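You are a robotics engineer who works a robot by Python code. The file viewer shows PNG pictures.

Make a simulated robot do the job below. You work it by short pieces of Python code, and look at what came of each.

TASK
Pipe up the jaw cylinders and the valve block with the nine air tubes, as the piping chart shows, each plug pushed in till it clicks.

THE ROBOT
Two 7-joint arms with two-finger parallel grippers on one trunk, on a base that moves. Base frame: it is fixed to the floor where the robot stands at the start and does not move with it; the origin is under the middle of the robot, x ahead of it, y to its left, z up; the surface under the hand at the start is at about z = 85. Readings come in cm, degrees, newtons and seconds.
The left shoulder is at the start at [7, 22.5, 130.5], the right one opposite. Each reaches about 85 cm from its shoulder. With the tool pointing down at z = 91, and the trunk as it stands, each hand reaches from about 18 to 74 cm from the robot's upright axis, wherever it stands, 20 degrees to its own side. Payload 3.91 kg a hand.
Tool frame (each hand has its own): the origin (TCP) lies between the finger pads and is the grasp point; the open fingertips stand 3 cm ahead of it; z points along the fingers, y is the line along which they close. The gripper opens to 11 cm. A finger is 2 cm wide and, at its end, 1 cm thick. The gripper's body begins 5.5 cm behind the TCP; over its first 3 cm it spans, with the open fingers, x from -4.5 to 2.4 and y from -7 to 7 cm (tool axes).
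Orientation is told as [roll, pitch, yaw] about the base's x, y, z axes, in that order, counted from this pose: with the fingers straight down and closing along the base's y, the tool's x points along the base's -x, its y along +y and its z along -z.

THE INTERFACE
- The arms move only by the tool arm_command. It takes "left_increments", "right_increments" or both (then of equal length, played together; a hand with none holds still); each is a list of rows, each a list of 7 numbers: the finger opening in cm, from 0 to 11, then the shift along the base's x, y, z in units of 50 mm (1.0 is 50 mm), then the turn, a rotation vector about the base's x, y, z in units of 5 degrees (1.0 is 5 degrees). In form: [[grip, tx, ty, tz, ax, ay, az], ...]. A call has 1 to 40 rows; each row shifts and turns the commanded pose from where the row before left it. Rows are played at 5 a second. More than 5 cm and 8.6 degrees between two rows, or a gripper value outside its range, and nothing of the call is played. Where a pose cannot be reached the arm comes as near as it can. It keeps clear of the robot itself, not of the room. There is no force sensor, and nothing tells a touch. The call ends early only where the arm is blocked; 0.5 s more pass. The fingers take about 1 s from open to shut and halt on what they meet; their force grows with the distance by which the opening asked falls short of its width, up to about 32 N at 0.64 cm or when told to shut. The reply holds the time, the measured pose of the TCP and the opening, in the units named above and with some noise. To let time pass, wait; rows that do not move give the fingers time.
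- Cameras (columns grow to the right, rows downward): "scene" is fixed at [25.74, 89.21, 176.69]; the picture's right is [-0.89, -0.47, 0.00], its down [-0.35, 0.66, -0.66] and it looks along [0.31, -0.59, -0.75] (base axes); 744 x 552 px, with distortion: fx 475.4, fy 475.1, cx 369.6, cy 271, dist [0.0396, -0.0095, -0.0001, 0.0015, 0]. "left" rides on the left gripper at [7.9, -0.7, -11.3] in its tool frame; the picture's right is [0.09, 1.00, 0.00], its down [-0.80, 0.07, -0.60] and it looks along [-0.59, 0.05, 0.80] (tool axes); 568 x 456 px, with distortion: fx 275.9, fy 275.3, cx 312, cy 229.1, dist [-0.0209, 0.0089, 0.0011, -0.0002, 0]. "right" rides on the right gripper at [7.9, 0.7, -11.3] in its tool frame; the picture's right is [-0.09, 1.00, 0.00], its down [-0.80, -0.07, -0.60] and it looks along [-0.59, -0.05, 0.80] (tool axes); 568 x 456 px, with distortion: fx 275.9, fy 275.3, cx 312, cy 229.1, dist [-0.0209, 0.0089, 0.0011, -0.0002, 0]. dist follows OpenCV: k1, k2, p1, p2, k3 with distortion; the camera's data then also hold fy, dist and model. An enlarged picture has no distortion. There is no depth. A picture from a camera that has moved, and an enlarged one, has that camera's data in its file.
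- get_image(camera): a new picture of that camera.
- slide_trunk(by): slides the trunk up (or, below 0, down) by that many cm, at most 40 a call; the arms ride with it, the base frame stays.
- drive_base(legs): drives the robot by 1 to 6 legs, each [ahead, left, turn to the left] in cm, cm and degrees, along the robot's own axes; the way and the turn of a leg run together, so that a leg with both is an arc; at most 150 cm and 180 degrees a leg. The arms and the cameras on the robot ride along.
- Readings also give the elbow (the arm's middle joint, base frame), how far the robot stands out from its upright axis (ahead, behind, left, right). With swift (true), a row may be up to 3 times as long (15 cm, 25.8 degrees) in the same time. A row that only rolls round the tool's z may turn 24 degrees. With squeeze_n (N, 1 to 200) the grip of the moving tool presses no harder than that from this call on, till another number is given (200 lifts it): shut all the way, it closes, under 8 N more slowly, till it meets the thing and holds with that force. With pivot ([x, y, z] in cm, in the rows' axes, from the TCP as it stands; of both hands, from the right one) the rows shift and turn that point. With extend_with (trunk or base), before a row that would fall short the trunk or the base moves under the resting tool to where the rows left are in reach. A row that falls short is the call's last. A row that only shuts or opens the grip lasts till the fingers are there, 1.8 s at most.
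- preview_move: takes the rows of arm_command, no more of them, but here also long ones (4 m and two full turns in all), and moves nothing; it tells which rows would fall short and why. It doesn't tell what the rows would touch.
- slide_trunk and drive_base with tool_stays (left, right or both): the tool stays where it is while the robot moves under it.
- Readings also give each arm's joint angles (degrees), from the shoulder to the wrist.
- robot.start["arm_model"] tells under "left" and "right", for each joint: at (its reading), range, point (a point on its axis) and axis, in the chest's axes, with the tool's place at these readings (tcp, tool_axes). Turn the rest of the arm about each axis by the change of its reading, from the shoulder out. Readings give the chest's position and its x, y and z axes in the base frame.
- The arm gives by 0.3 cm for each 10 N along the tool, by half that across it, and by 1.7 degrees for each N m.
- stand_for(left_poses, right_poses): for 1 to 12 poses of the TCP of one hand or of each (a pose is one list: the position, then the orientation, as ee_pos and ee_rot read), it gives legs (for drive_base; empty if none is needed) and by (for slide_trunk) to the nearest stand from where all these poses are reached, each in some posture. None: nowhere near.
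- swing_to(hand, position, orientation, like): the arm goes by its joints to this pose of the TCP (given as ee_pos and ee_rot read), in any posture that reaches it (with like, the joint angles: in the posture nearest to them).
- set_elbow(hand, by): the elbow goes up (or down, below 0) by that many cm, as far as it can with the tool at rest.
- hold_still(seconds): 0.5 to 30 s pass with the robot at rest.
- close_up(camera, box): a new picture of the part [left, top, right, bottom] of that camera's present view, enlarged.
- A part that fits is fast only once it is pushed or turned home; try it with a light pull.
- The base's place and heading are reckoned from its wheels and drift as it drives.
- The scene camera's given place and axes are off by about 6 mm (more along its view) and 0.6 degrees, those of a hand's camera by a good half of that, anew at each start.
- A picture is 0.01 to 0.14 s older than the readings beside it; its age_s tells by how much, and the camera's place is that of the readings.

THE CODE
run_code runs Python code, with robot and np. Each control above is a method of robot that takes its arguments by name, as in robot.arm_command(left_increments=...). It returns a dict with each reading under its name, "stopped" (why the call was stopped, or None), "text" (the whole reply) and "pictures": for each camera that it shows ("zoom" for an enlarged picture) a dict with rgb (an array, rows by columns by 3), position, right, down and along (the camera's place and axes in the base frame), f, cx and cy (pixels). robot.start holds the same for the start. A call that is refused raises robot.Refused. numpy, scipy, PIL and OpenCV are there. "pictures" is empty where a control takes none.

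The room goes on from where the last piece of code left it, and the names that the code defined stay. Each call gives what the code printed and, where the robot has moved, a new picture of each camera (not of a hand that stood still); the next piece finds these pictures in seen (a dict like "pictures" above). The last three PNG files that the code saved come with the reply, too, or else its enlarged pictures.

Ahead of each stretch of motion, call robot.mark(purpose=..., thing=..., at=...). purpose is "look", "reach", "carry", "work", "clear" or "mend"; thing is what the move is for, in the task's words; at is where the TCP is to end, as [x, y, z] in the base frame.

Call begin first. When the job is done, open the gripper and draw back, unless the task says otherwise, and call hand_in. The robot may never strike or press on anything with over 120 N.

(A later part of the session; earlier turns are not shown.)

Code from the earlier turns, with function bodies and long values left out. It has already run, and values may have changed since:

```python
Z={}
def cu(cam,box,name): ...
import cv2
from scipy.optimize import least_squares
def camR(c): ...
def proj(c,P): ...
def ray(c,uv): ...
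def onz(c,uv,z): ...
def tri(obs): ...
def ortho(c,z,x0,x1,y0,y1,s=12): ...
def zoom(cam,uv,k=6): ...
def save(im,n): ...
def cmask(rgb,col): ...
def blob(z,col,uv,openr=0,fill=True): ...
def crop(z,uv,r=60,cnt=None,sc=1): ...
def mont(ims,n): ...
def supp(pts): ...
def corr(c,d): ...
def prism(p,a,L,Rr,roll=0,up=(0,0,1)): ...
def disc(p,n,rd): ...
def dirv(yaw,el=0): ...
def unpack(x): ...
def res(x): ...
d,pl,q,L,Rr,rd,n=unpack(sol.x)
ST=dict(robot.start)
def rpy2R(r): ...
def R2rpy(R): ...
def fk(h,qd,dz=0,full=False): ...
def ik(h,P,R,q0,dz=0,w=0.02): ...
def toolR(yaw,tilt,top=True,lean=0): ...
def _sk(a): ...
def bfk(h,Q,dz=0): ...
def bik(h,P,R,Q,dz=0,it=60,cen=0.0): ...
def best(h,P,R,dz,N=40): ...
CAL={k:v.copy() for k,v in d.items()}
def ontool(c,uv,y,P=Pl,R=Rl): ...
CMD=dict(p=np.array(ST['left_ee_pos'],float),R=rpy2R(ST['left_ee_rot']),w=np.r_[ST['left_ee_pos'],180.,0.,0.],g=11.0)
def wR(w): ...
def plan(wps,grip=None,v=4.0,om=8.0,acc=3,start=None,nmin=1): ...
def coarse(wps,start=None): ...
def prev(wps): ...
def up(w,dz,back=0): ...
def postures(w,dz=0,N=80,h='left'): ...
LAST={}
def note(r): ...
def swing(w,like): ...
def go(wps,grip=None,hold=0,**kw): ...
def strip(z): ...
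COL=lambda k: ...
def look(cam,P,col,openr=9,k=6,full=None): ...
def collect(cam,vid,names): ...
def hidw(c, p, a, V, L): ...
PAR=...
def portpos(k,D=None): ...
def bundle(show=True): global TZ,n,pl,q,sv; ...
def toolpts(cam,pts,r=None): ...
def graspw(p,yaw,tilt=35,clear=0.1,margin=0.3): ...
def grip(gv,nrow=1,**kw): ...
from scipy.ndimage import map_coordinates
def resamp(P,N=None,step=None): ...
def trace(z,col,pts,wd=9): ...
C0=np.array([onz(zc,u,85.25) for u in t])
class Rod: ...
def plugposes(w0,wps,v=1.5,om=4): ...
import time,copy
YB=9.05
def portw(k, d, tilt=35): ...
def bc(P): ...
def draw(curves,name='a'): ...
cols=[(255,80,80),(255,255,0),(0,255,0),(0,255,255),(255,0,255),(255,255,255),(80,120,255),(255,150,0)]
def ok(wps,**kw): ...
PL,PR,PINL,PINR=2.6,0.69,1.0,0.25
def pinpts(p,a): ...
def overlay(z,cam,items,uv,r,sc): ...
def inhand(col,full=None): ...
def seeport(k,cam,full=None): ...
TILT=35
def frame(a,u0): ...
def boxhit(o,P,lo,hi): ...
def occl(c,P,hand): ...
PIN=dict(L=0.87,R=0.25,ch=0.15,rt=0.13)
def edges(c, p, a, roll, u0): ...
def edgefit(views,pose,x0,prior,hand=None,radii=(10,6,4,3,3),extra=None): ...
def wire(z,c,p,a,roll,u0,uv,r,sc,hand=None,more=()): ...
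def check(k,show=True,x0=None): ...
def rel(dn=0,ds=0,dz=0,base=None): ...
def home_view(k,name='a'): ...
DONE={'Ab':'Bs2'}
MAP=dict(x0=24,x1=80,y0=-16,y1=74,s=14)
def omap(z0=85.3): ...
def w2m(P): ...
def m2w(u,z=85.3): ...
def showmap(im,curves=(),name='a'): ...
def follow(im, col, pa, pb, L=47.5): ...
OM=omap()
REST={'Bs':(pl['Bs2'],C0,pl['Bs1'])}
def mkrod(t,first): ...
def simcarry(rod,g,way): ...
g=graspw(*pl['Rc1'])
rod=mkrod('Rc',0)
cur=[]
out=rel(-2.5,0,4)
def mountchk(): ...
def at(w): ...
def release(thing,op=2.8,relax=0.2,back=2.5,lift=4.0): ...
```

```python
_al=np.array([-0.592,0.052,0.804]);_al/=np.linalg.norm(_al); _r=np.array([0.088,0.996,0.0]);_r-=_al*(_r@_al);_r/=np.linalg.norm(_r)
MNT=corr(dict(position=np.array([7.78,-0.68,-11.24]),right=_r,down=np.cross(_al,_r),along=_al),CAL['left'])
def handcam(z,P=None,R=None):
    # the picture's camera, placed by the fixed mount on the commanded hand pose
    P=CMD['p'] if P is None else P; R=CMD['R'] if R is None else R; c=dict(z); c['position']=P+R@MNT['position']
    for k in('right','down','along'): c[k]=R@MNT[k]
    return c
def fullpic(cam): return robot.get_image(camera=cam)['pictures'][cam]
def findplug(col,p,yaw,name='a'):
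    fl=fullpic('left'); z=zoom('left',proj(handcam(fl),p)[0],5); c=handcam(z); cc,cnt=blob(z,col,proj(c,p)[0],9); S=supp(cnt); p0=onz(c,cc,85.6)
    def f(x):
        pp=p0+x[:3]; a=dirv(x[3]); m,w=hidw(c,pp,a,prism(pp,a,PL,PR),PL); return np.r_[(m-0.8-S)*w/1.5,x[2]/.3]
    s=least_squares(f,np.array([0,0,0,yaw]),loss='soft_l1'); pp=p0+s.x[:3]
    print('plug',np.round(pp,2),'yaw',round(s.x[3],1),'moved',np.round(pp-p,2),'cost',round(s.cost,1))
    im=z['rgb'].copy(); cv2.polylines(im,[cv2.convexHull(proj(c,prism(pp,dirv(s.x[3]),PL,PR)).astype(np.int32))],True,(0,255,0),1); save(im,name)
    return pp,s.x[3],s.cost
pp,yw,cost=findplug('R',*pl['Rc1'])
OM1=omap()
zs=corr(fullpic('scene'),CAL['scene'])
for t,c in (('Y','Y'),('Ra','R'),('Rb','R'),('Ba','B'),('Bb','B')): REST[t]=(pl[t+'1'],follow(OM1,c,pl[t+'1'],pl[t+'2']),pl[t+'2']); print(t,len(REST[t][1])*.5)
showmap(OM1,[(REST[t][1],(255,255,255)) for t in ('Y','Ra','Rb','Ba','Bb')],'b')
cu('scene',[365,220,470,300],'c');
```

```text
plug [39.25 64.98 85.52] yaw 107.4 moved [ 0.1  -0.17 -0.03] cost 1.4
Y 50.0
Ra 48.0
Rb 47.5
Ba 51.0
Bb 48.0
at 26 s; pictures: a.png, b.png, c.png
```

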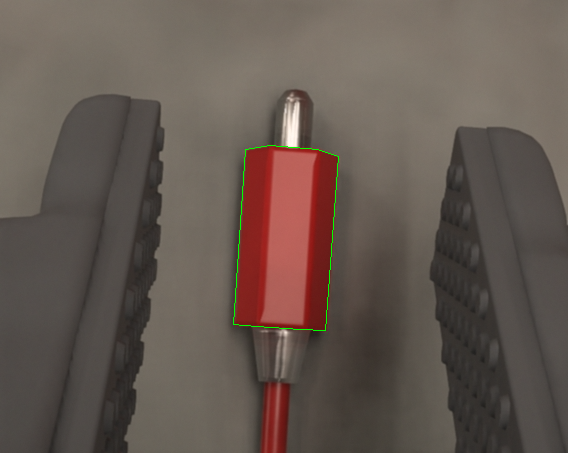

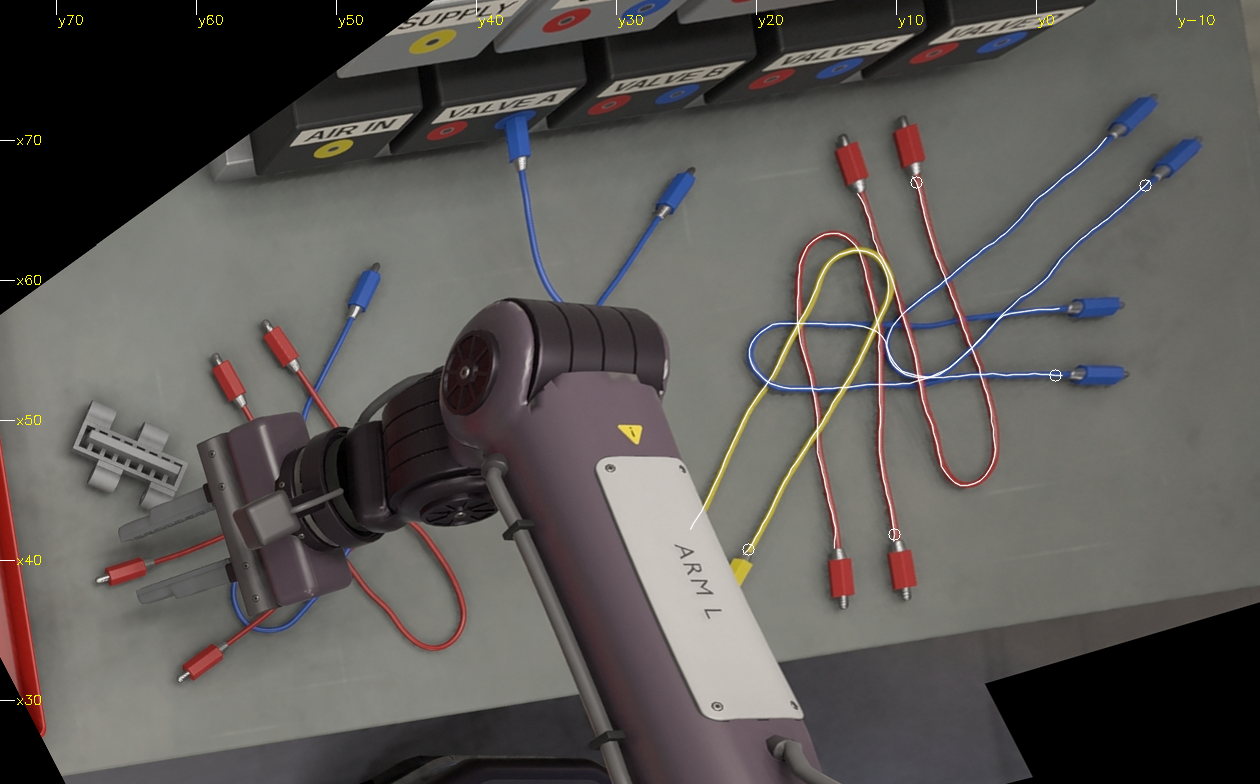

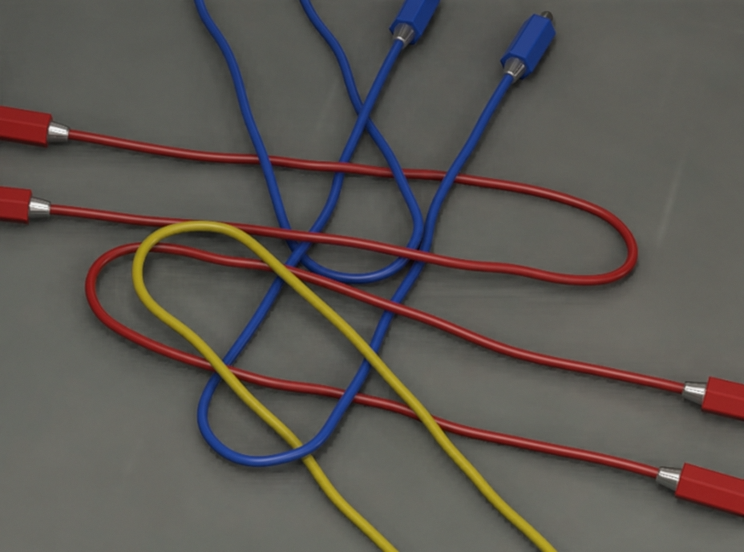

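```python
def take(pp,yw,yaw=None,clear=0.1):
    yaw=yw if yaw is None else yaw
    pc=pp-0.45*dirv(yw)+0.45*dirv(yaw); g=graspw(pc,yaw,TILT,clear,margin=0.35)
    rows,e,_=plan([up(g,1.3),g],v=2.0,acc=2); rows+=[[e['g'],0,0,0,0,0,0],[0.,0,0,0,0,0,0]]; e['g']=0.
    r=robot.arm_command(left_increments=rows); CMD.update(e); note(r)
    z=zoom('left',(314,192),5.5); save(np.clip(255*(z['rgb']/255.)**0.75,0,255).astype(np.uint8),'a'); return g
g=take(pp,yw)
```

```text
t 28.4 pos [39.74, 63.36, 88.14] rot [-0.3, 35.0, -72.7] open 1.23 q [  76   66 -110   66  -70  -25   23]  
   err [ 0.01 -0.11  0.01] [-0.07  0.23  0.1 ] base [0.02, 0.06, -0.2] trunk [-80.0, 14.0]
{"left joints allow a turn about the tool's z of": [200.0, -160.0]}
at 28 s; pictures: scene, left, a.png
```

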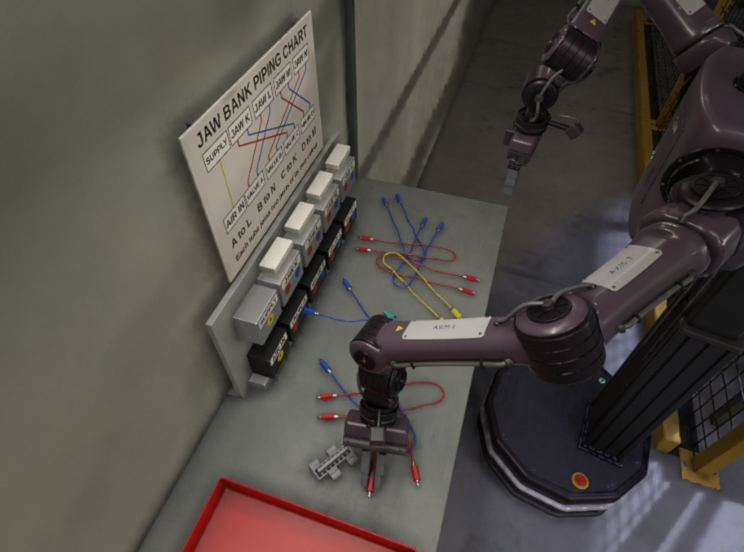

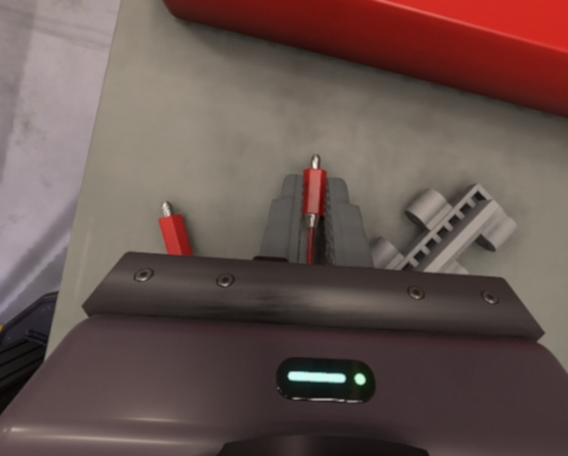

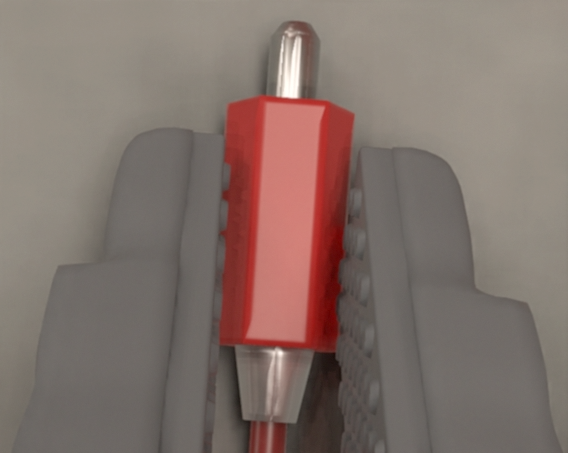

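```python
def check(k,show=True,x0=None,ref=None):
    fl=fullpic('left'); fs=fullpic('scene'); kr=ref or k
    zp=zoom('left',proj(handcam(fl),q[kr])[0]); zc=handcam(zp); c,cnt=blob(zp,COL(kr),proj(zc,q[kr])[0],0); sh=np.zeros(3)
    if c is not None:
        S=supp(cnt); s=least_squares(lambda x:supp(proj(zc,disc(q[kr]-x[0]*n-x[1]*sv,n,1.226)))-S,np.zeros(2),loss='cauchy'); sh=s.x[0]*n+s.x[1]*sv
        if s.cost>25 or np.linalg.norm(sh)>.5: print('PORT FIT POOR',s.cost,sh); sh=sh*0
    ds,zs=seeport(k,'scene',fs)
    P=CMD['p']+sh; R=CMD['R']; t=np.radians(TILT); hand=(P,R,LAST['left_opening'])
    a0=R@np.array([np.cos(t),0,np.sin(t)]); u0=R@np.array([np.sin(t),0,-np.cos(t)]); s0=np.cross(u0,a0)
    p0=P+a0*(np.cos(t)+3*np.sin(t)-1.0)-u0*(np.sin(t)+3*np.cos(t)-0.45)
    def pose(x):
        a=a0+s0*np.tan(np.radians(x[3]))+u0*np.tan(np.radians(x[4])); a/=np.linalg.norm(a); return p0+x[0]*a0+x[1]*s0+x[2]*u0,a,np.radians(x[5]),u0
    z1=zoom('left',proj(handcam(fl,P),p0+.5*a0)[0],6); c1=handcam(z1,P)
    z2=zoom('scene',proj(corr(fs,CAL['scene']),p0+1.5*a0)[0]); c2=corr(z2,CAL['scene'])
    c,cnt=blob(z1,COL(k),proj(c1,p0)[0],9); o,v=ray(c1,c); pc=o+v*((p0-o)@u0)/(v@u0); xi=[(pc-p0)@a0,(pc-p0)@s0,0,0,0,0]
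    pri=lambda x:np.array([x[2]/.15,x[4]/2,x[3]/2]); ex=lambda c,Pw:Pw@n<PAR['geo'][5]-.05
    V=[(z1,c1,1.2,.5),(z2,c2,.7,1.2)]
    rs=[edgefit(V,pose,np.r_[xi[:2],u_,0,0,r0],pri,hand,extra=ex) for r0,u_ in ((0,0),(0,-.17),(0,.17),(30,0))] if x0 is None else [edgefit(V,pose,x0,pri,hand,extra=ex)]
    x,sd,cost,wsum=min(rs,key=lambda r:r[2]-.6*r[3]); p,a,roll,_=pose(x); tip=p+a*(1.3+PIN['L']); e=tip-q[k]
    print('hand shift',np.round([sh@n,sh@sv],2),'scene port px',np.round(ds,1)); print('in hand [fwd,left,up,yaw,pitch,roll]',np.round(x,2),'alts',[(float(round(r[0][2]+r[0][4]*.038,2)),round(r[2]-.6*r[3])) for r in rs])
    print('tip-port [n,s,z]',np.round([e@n,e@sv,e[2]],2),'shoulder gap',round(-(p+1.3*a-q[k])@n,2),'axis yaw,el',round(np.degrees(np.arctan2(a[1],a[0]))-YB,1),round(np.degrees(np.arcsin(a[2])),1))
    if show: save(np.hstack([wire(z1,c1,p,a,roll,u0,np.array([284,226.]),220,1,hand),wire(z2,c2,p,a,roll,u0,proj(c2,tip)[0],44,5,hand,[disc(q[k],n,.31)[::6]])]),'a')
    return dict(p=p,a=a,tip=tip,e=np.array([e@n,e@sv,e[2]]),x=x,gap=-(p+1.3*a-q[k])@n,sh=sh)
def carry(k,thing,vias,gap=1.7,far=5.5,dzf=1.0):
    robot.mark(purpose='carry',thing=thing,at=at(portw(k,0,TILT)))
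    way=[up(CMD['w'],3.5)]+vias+[up(portw(k,far,TILT),dzf),portw(k,gap,TILT)]
    if not ok(way+[portw(k,-1,TILT)]): return None
    go(way,hold=1); return check(k)
m=carry('Ar','red air tube, first plug to VALVE A red',[[47,55,102,52,35]])
```

```text
t 32.4 pos [63.52, 44.33, 93.32] rot [0.2, 34.8, -171.0] open 1.23 q [  82   61 -109   76  -32  -12  -68]  
   err [ 0.05  0.01 -0.15] [-0.19  0.17 -0.16] base [0.02, 0.06, -0.2] trunk [-80.0, 14.0]
{"left joints allow a turn about the tool's z of": [120.0, -360.0]}
hand shift [-0.02  0.04] scene port px [-0.2 -0.1]
in hand [fwd,left,up,yaw,pitch,roll] [ 0.11 -0.04 -0.11  1.05  1.37  3.38] alts [(-0.04, -31), (-0.06, -37), (0.3, -33), (-0.05, -28)]
tip-port [n,s,z] [-0.75  0.04 -0.11] shoulder gap 1.62 axis yaw,el 1.1 1.4
at 33 s; pictures: scene, left, a.png
```

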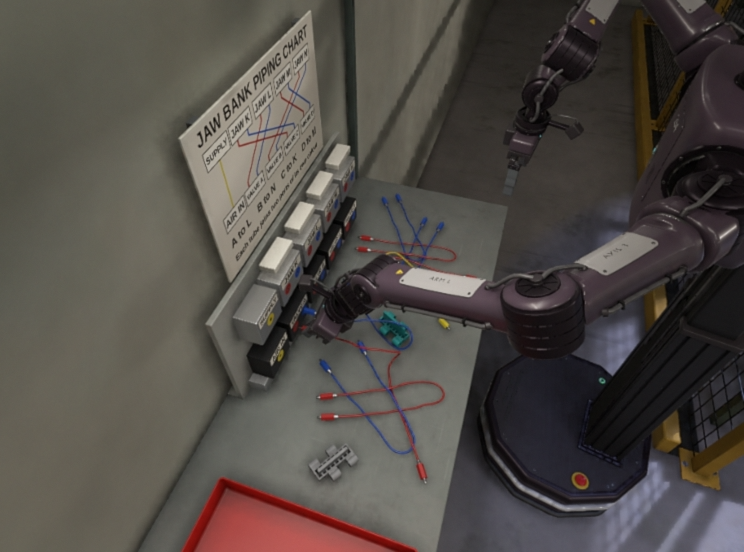

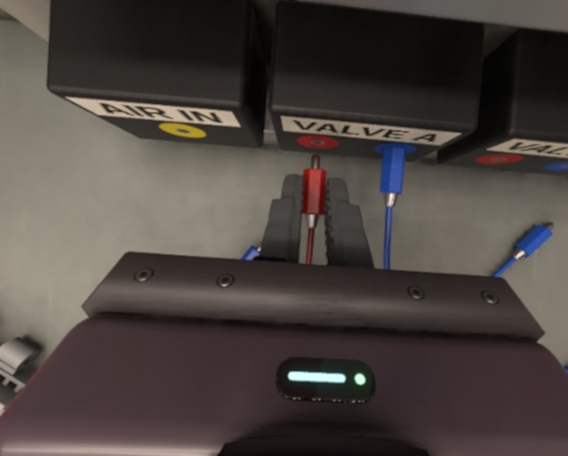

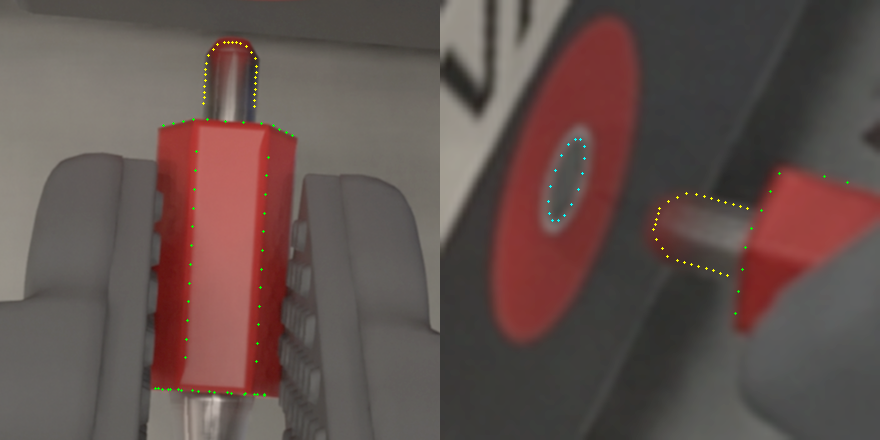

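```python
PIN['L']=0.9
def press(k,m,thing,over=0.8,pull=0.28):
    e=m['e']; w0=CMD['w'].copy(); gap=m['gap']
    robot.mark(purpose='work',thing=thing,at=at(rel(gap,-e[1],-e[2])))
    d1=max(0.05,gap-1.25); ds=np.r_[d1,np.linspace(d1,gap+over,int(np.ceil((gap+over-d1)/.33))+1)[1:]]; dd=np.diff(np.r_[0,ds])
    rows=[[0.]+[float(x) for x in (d*n+((-e[1]*sv+[0,0,-e[2]]) if i==0 else 0))/5]+[0.,0,0] for i,d in enumerate(dd)]+[[0.,0,0,0,0,0,0]]
    r=robot.arm_command(left_increments=rows); w=rel(gap+over,-e[1],-e[2],w0); CMD.update(w=w,p=w[:3].copy()); note(r)
    lag=(CMD['p']-r['left_ee_pos'])@n; h1=home_view(k,None); print('lag under push',round(lag,2),'chest x',r['chest position'][0])
    if abs(lag-over)>0.3 or r['stopped']: save(h1,'a'); print('NOT AS EXPECTED'); return False
    go([rel(-over-pull)],v=0.4,acc=1,hold=1); h2=home_view(k,None); lag=(CMD['p']-LAST['left_ee_pos'])@n
    print('lag under pull',round(lag,2),'chest x',LAST['chest position'][0]); save(np.vstack([h1[20:320],h2[20:320]]),'a'); return True
press('Ar',m,'red plug into VALVE A red')
OM=omap(); showmap(OM,name='b')
```

```text
t 34.9 pos [65.13, 44.6, 93.54] rot [0.2, 34.1, -171.0] open 1.23 q [  82   57 -108   69  -34   -8  -69]  
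   err [-0.73 -0.06 -0.03] [-0.3   0.86 -0.16] base [0.0, 0.06, -0.2] trunk [-80.0, 14.0]
{"left joints allow a turn about the tool's z of": [120.0, -360.0]}
lag under push 0.73 chest x 0.13
t 35.9 pos [65.07, 44.59, 93.46] rot [0.2, 35.1, -170.7] open 1.23 q [  82   59 -108   72  -32  -10  -68]  
   err [ 0.27  0.1  -0.11] [-0.15 -0.12  0.14] base [0.06, 0.07, -0.2] trunk [-80.0, 14.0]
{"left joints allow a turn about the tool's z of": [120.0, -360.0]}
lag under pull -0.28 chest x 0.54
at 36 s; pictures: scene, left, a.png, b.png
```

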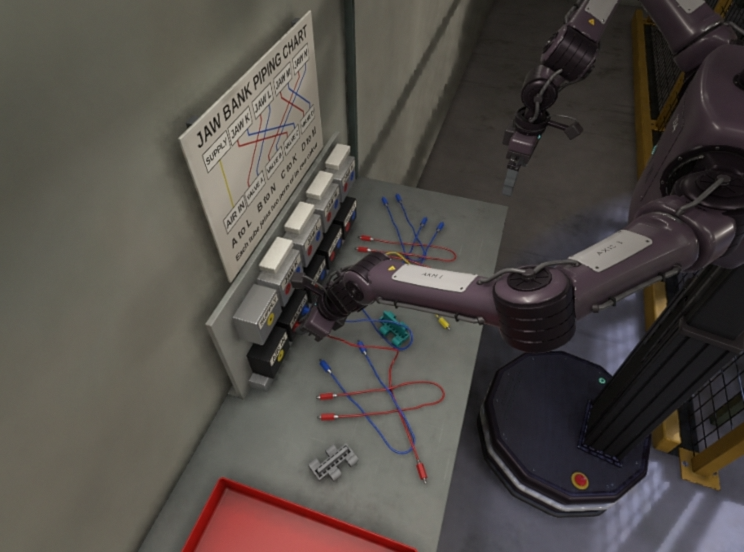

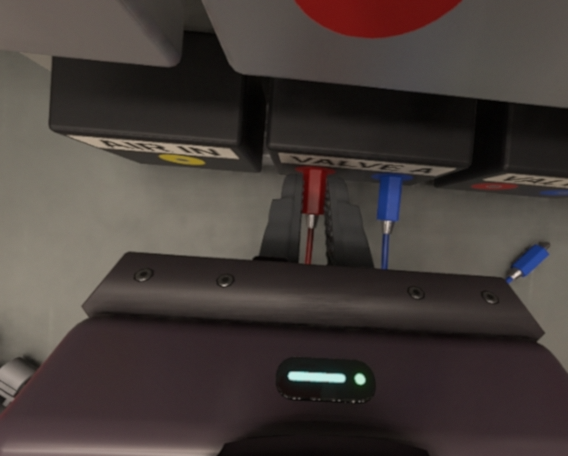

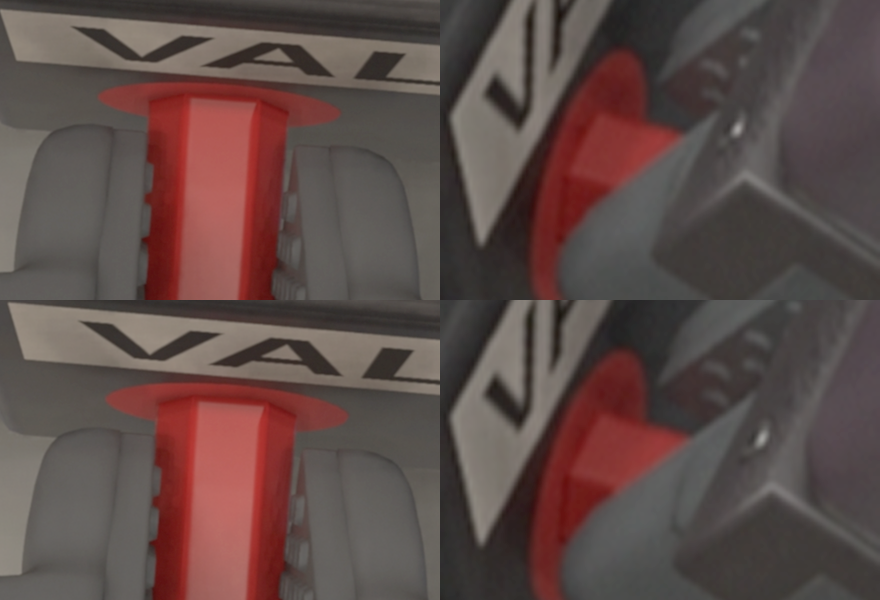

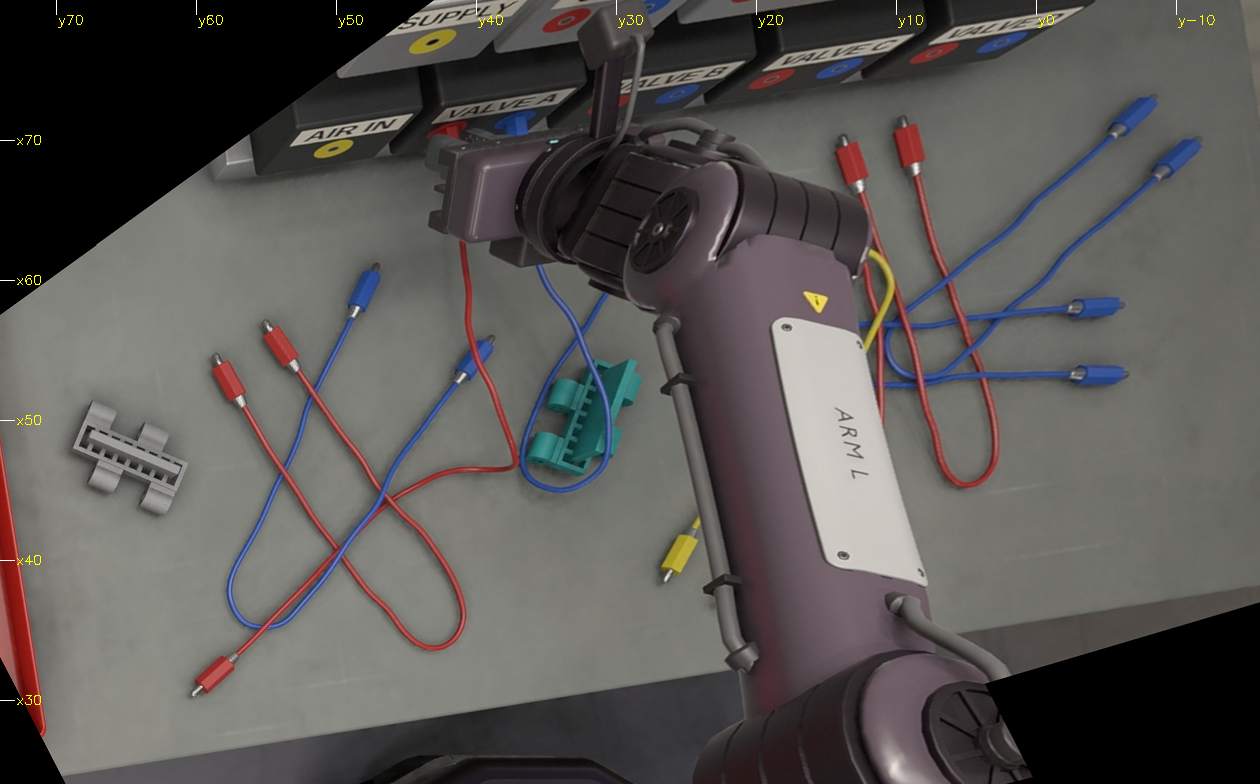

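```python
DONE['Ar']='Rc1'
def sceneplug(col,uvm,yaw,name=None):
    # plug pose from the scene camera, starting from a map position
    p=np.r_[uvm[:2],85.6]; z,c,cnt,u=look('scene',p,col,7); zc=corr(z,CAL['scene']); S=supp(cnt); p0=onz(zc,c,85.56)
    def f(x):
        pp=p0+[x[0],x[1],0]; a=dirv(x[2]); m,w=hidw(zc,pp,a,prism(pp,a,PL,PR),PL); return (m-0.8-S)*w
    s=least_squares(f,np.array([0,0,yaw]),loss='soft_l1'); pp=p0+[s.x[0],s.x[1],0]; print('scene plug',np.round(pp,2),round(s.x[2],1),'cost',round(s.cost,1),'d,s',bc(pp)[0,:2])
    return pp,s.x[2]
pl['Bs1']=sceneplug('B',[66.4,25.8],-32)
pl['Bc2']=(np.array([54.4,40.2,85.56]),-40.)
release('red plug in VALVE A red',relax=0.25)
g=graspw(*pl['Bc2']); robot.mark(purpose='reach',thing='second blue air tube, first plug',at=at(g))
go([[57,42.5,97,-20,35],up(g,6.5,1.0)],hold=1)
z=zoom('left',(312,190),2.5); save(z['rgb'],'a'); Z['h']=z
z=zoom('scene',(365,345),5); save(z['rgb'],'b'); Z['s']=z
```

```text
scene plug [72.91 25.95 85.56] -59.3 cost 62.0 d,s [ 1.895 14.185]
t 37.9 pos [62.58, 44.23, 97.68] rot [0.3, 35.1, -170.7] open 2.88 q [  86   66 -106   82  -38  -14  -68]  
   err [0.   0.1  0.11] [-0.23 -0.14  0.08] base [0.02, 0.06, -0.2] trunk [-80.0, 14.0]
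{"left joints allow a turn about the tool's z of": [120.0, -360.0]}
t 40.2 pos [52.46, 41.89, 94.63] rot [-0.2, 35.0, 140.1] open 2.88 q [  84   80 -110   89  -33   16 -116]  
   err [ 0.01  0.06 -0.  ] [ 0.13 -0.11  0.21] base [0.02, 0.06, -0.2] trunk [-80.0, 14.0]
{"left joints allow a turn about the tool's z of": [60.0, -290.0]}
at 40 s; pictures: scene, left, a.png, b.png
```

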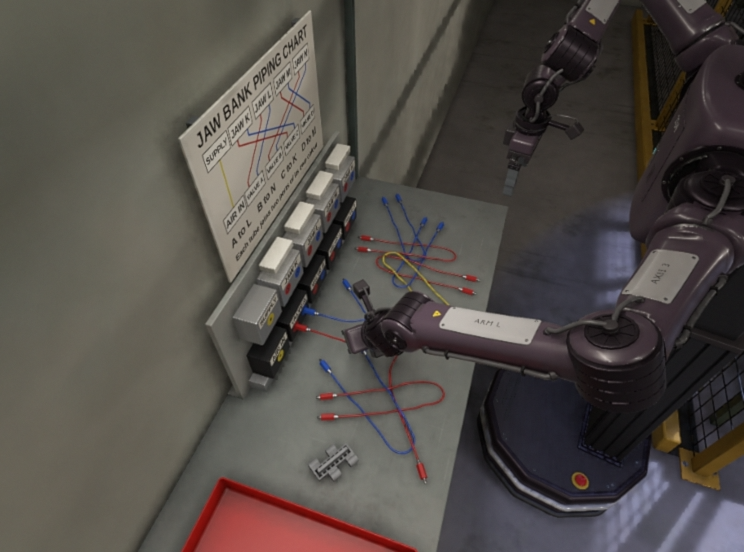

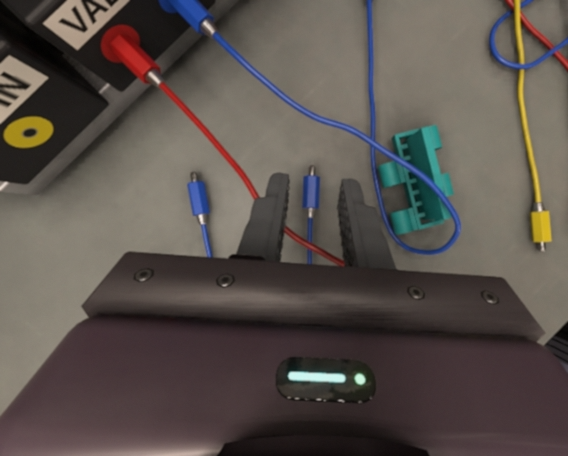

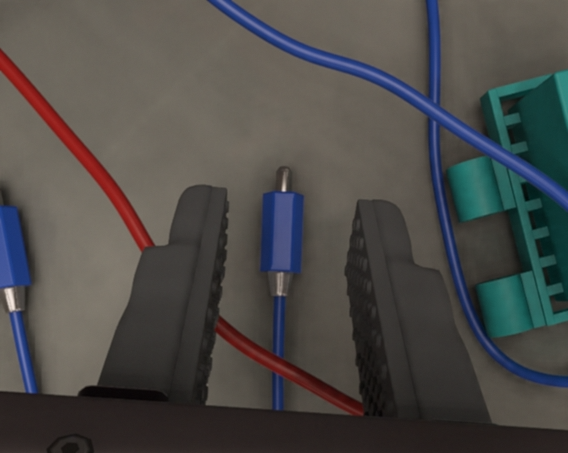

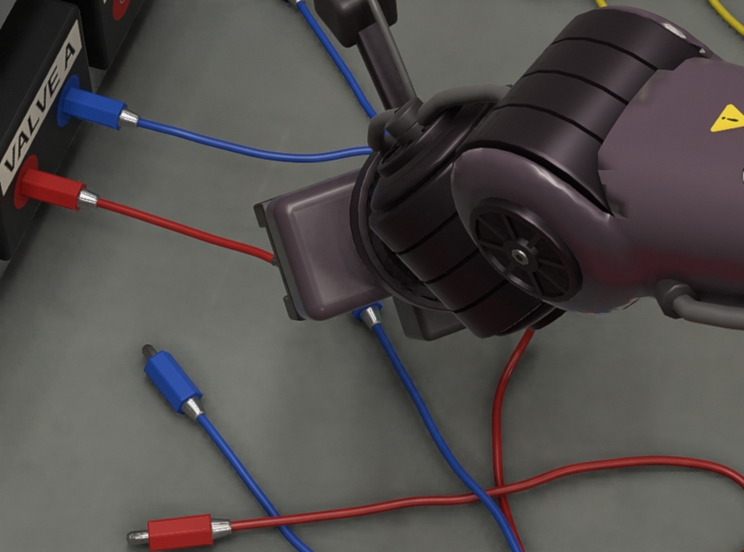

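```python
pl['Bs1']=sceneplug('B',[66.4,25.8],-32)
pp,yw,cost=findplug('B',*pl['Bc2']); pl['Bc2']=(pp,yw)
pl['Bc1']=sceneplug('B',[59.2,48.1],-25)
REST['Bc']=(pl['Bc2'],follow(OM,'B',pl['Bc2'],pl['Bc1']),pl['Bc1'])
g=graspw(pp,yw); rod=mkrod('Bc',0); cur=[(REST['Bc'][1],(255,255,255))]
for v_,c in zip([[[58,35,98,-15,35]],[[56,33,102,-10,35]]],cols):
    r_=simcarry(rod,g,[up(g,4)]+v_+[up(portw('Bb',5.5),1),portw('Bb',0)]); print(v_,r_.free()); cur.append((r_.X.copy(),c))
showmap(OM,cur,'b')
```

```text
scene plug [66.15 25.96 85.56] -35.7 cost 10.3 d,s [-4.782 15.249]
plug [54.16 40.26 85.47] yaw -38.3 moved [-0.24  0.06 -0.09] cost 1.6
scene plug [59.14 48.12 85.56] -26.4 cost 5.9 d,s [-8.222 38.239]
[[58, 35, 98, -15, 35]] (array([61.1, 50.3, 85.5]), 25, 3)
[[56, 33, 102, -10, 35]] (array([60.1, 50.1, 85.5]), 27, 3)
at 40 s; pictures: a.png, b.png
```

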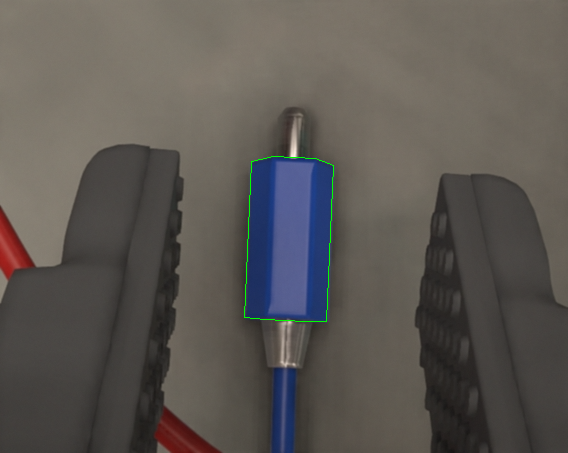

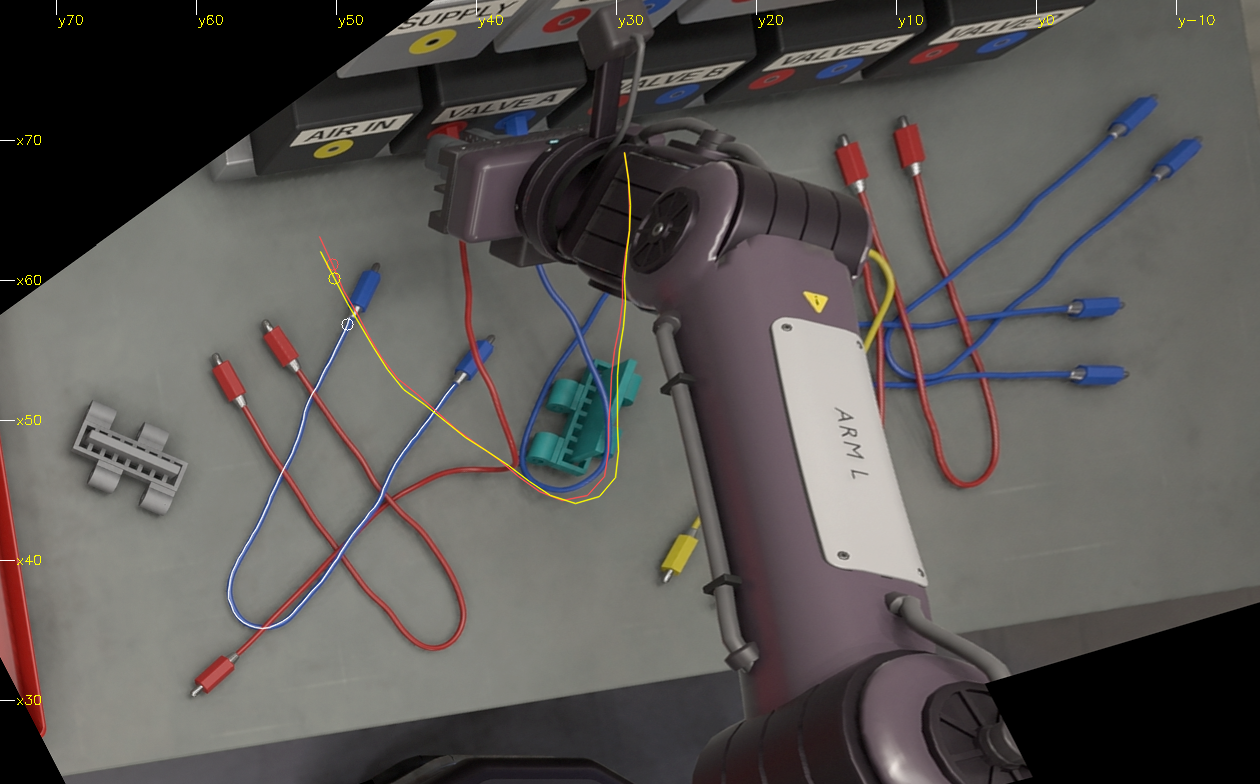

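```python
def take(pp,yw,yaw=None,clear=0.1,via=(),g0=None):
    yaw=yw if yaw is None else yaw
    pc=pp-0.45*dirv(yw)+0.45*dirv(yaw); g=graspw(pc,yaw,TILT,clear,margin=0.35)
    wp=[v(g) for v in via] or [up(g,1.3)]
    rows,e,_=plan(wp+[g],grip=g0,v=2.0,acc=2); rows+=[[e['g'],0,0,0,0,0,0],[0.,0,0,0,0,0,0]]; e['g']=0.
    r=robot.arm_command(left_increments=rows); CMD.update(e); note(r)
    z=zoom('left',(314,200),4.5); save(np.clip(255*(z['rgb']/255.)**0.75,0,255).astype(np.uint8),'a'); return g
g=take(pp,yw,via=[lambda g:up(g,4.2,-0.3),lambda g:up(g,1.3)])
```

```text
t 42.3 pos [52.82, 41.25, 88.0] rot [0.2, 34.9, 141.6] open 1.28 q [  79   72 -117   82  -20   16 -112]  
   err [-0.09  0.   -0.13] [-0.07  0.18 -0.25] base [0.02, 0.06, -0.2] trunk [-80.0, 14.0]
{"left joints allow a turn about the tool's z of": [70.0, -300.0]}
at 42 s; pictures: scene, left, a.png
```

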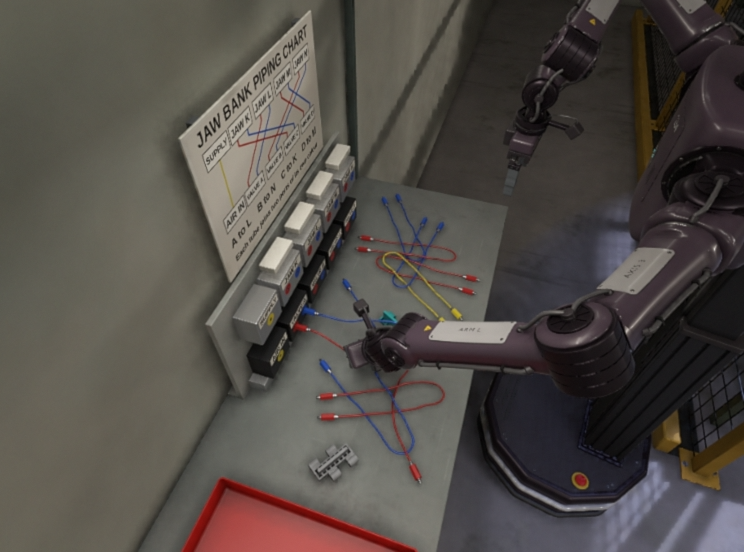

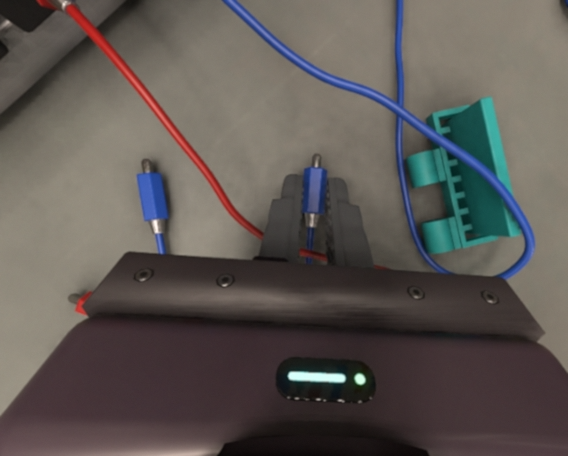

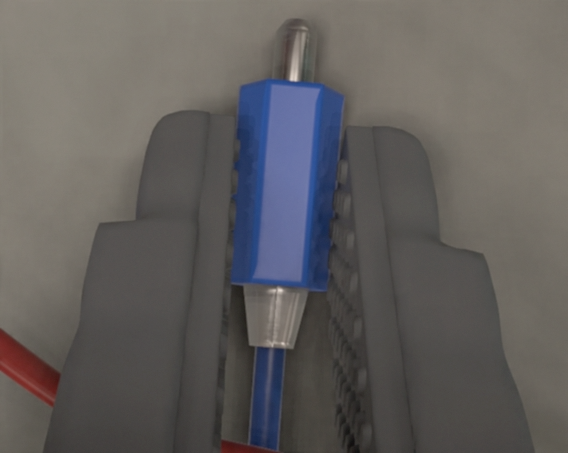

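```python
m=carry('Bb','second blue air tube, first plug to VALVE B blue',[[54.5,39.8,96.5,-33,35],[59.5,32.5,97,-8,35]],far=4.5)
OM=omap(); showmap(OM,name='b')
```

```text
t 45.0 pos [65.98, 29.05, 93.45] rot [0.0, 34.8, -171.2] open 1.28 q [  83   46 -107   79  -40  -24  -53]  
   err [ 0.05  0.16 -0.02] [-0.03  0.2  -0.25] base [0.02, 0.06, -0.2] trunk [-80.0, 14.0]
{"left joints allow a turn about the tool's z of": [140.0, -360.0]}
hand shift [0.05 0.06] scene port px [-0.2  0.1]
in hand [fwd,left,up,yaw,pitch,roll] [ 0.15 -0.05 -0.01 -0.33  1.61  3.14] alts [(0.06, -44), (0.05, -45), (0.07, -45), (0.05, -44)]
tip-port [n,s,z] [-0.6  -0.01  0.  ] shoulder gap 1.5 axis yaw,el -0.3 1.6
at 45 s; pictures: scene, left, a.png, b.png
```

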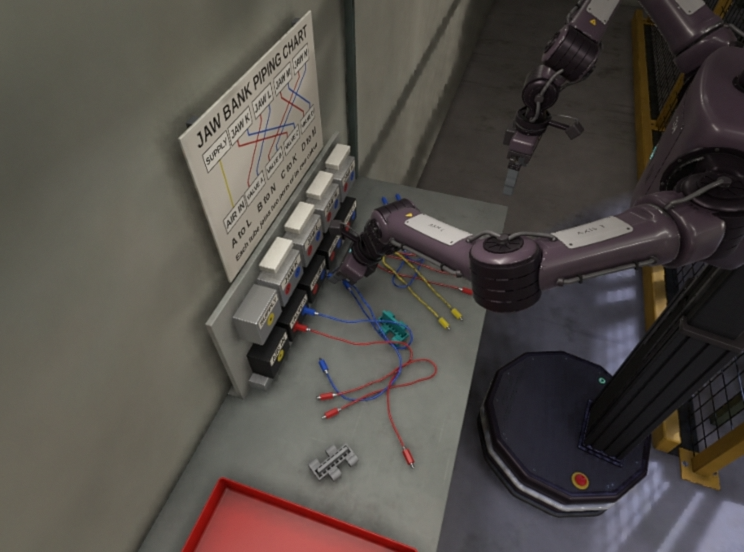

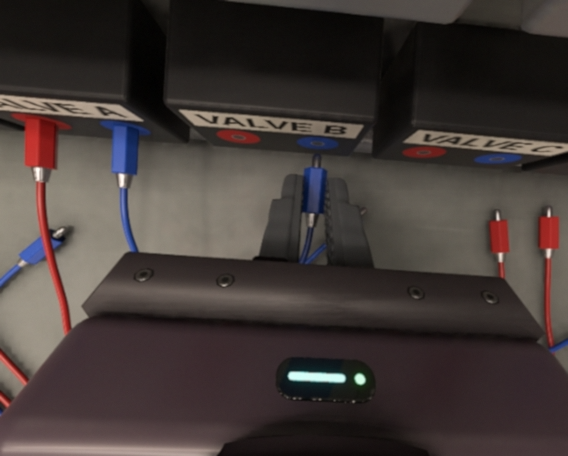

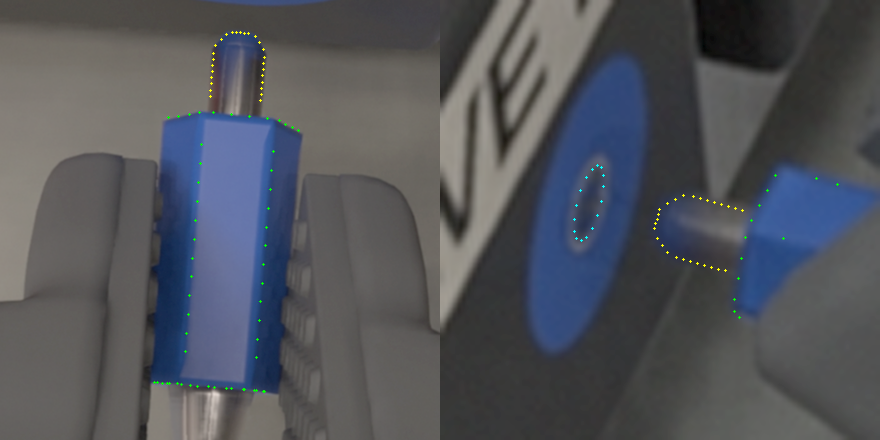

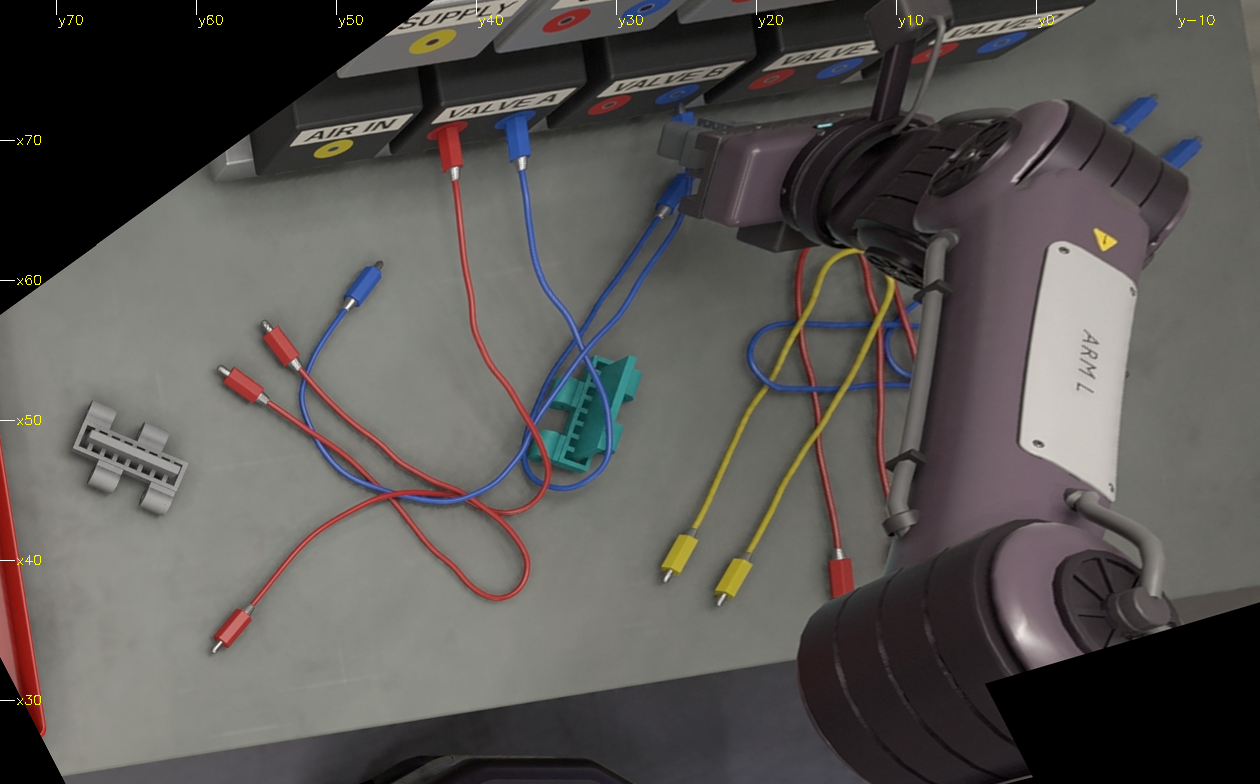

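```python
press('Bb',m,'blue plug into VALVE B blue')
z=zoom('scene',(385,350),5); save(z['rgb'],'b')
```

```text
t 47.4 pos [67.5, 29.2, 93.52] rot [-0.1, 34.3, -171.1] open 1.28 q [  83   42 -106   73  -41  -21  -54]  
   err [-0.7  -0.06  0.06] [-0.03  0.7  -0.09] base [0.0, 0.06, -0.2] trunk [-80.0, 14.0]
{"left joints allow a turn about the tool's z of": [140.0, -360.0]}
lag under push 0.7 chest x 0.25
t 48.5 pos [67.46, 29.19, 93.47] rot [0.0, 35.3, -170.7] open 1.28 q [  83   44 -106   76  -40  -23  -54]  
   err [0.33 0.1  0.01] [ 0.05 -0.3   0.25] base [0.05, 0.07, -0.2] trunk [-80.0, 14.0]
{"left joints allow a turn about the tool's z of": [140.0, -360.0]}
lag under pull -0.34 chest x 0.69
at 49 s; pictures: scene, left, a.png, b.png
```

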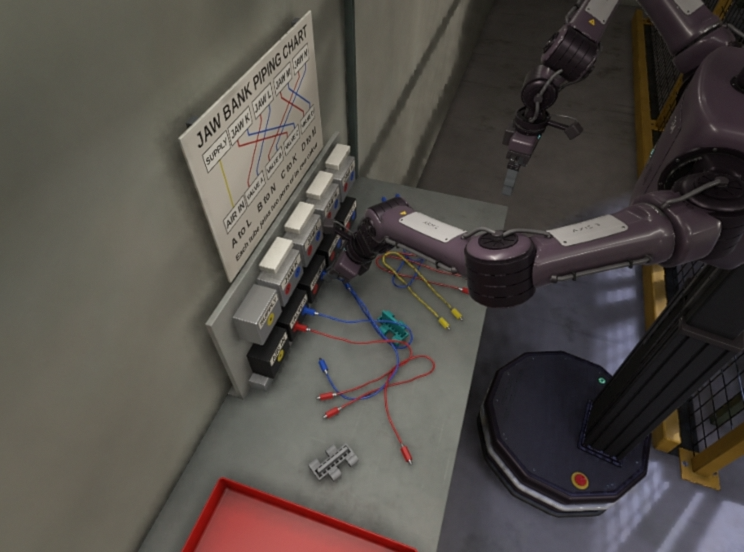

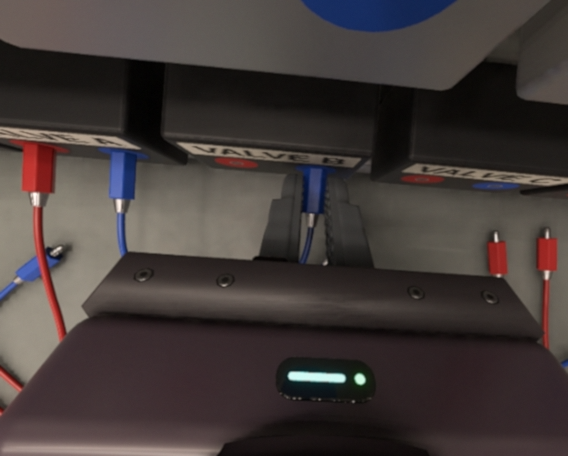

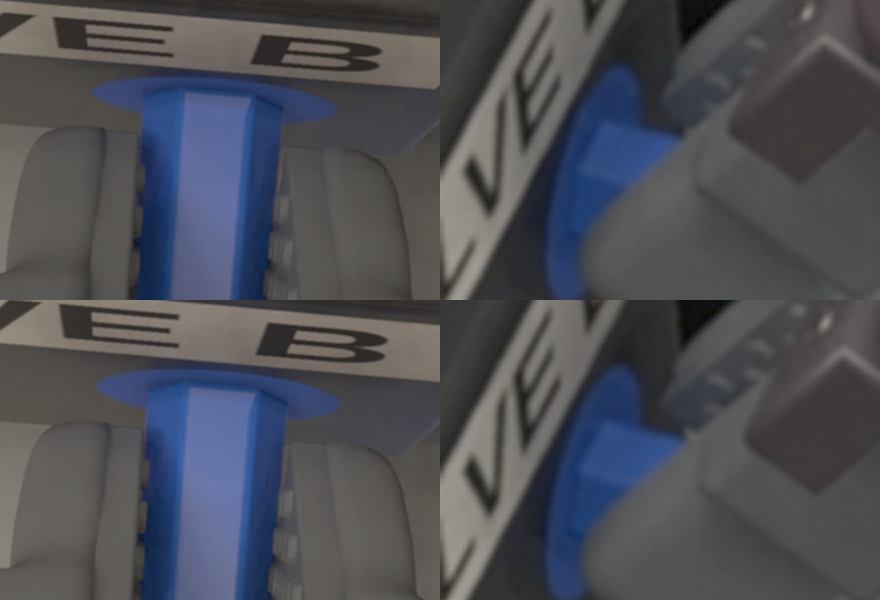

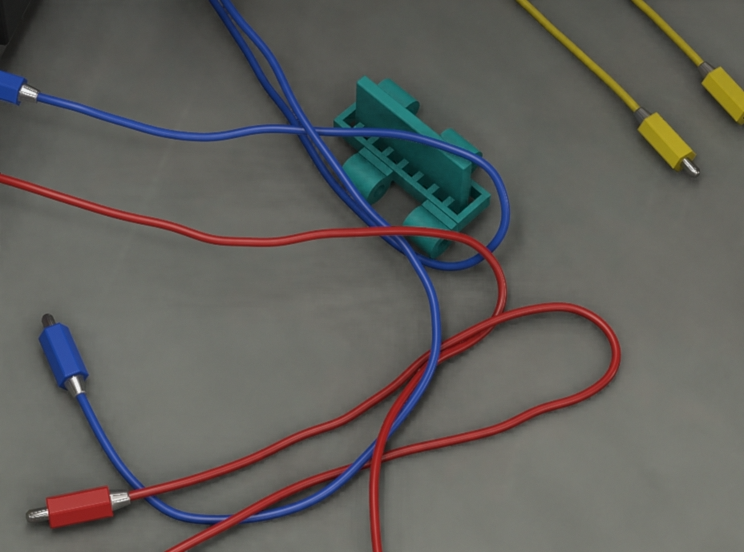

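```python
DONE['Bb']='Bc2'
def tealpose(c):
    f=c['rgb'].astype(np.float32); m=((np.minimum(f[...,1],f[...,2])-f[...,0])/(f.sum(2)+12)>0.13)&(f[...,1]>f[...,2]*.85)
    m=cv2.morphologyEx(m.astype(np.uint8),cv2.MORPH_CLOSE,np.ones((max(3,int(c['f']/200)),)*2,np.uint8)); nn,lab,st,_=cv2.connectedComponentsWithStats(m); i=1+st[1:,4].argmax()
    vv,uu=np.nonzero(lab==i); cc=corr(c,CAL['scene']); k=max(1,len(uu)//400); P=np.array([onz(cc,(u,v),86.5)[:2] for u,v in zip(uu[::k],vv[::k])])
    w,V=np.linalg.eigh(np.cov(P.T)); return np.round(P.mean(0),1),round(float(np.degrees(np.arctan(V[1,1]/V[0,1])))),np.round(np.sqrt(w),1)
TEAL0=tealpose(robot.start['pictures']['scene']); print(TEAL0,tealpose(zoom('scene',(395,330),5)))
pl['Rd2']=sceneplug('R',[55.3,54.0],38)
release('blue plug in VALVE B blue',relax=0.3)
g=graspw(*pl['Rd2']); robot.mark(purpose='reach',thing='second red air tube, first plug',at=at(g))
go([[58,42,99,20,35],up(g,4.5)],grip=3.0,hold=1)
pp,yw,cost=findplug('R',*pl['Rd2'])
```

```text
(array([49.2, 32.7]), -40, array([1.3, 2.4])) (array([50.2, 32.7]), -32, array([1.3, 2.5]))
scene plug [55.24 54.05 85.56] 38.9 cost 3.0 d,s [-11.141  44.702]
t 50.4 pos [64.91, 28.78, 97.46] rot [0.1, 35.3, -170.7] open 2.85 q [  86   49 -104   85  -46  -26  -50]  
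   err [-0.05  0.04 -0.  ] [-0.03 -0.31  0.19] base [0.02, 0.06, -0.2] trunk [-80.0, 14.0]
{"left joints allow a turn about the tool's z of": [140.0, -360.0]}
t 53.4 pos [54.05, 53.2, 92.51] rot [0.0, 35.0, -141.2] open 3.07 q [  78   74 -106   86  -39  -28  -45]  
   err [ 0.01  0.12 -0.12] [ 0.   -0.   -0.12] base [0.02, 0.06, -0.2] trunk [-80.0, 14.0]
{"left joints allow a turn about the tool's z of": [140.0, -220.0]}
plug [55.22 53.92 85.52] yaw 39.4 moved [-0.03 -0.12 -0.04] cost 1.3
at 53 s; pictures: scene, left, a.png
```

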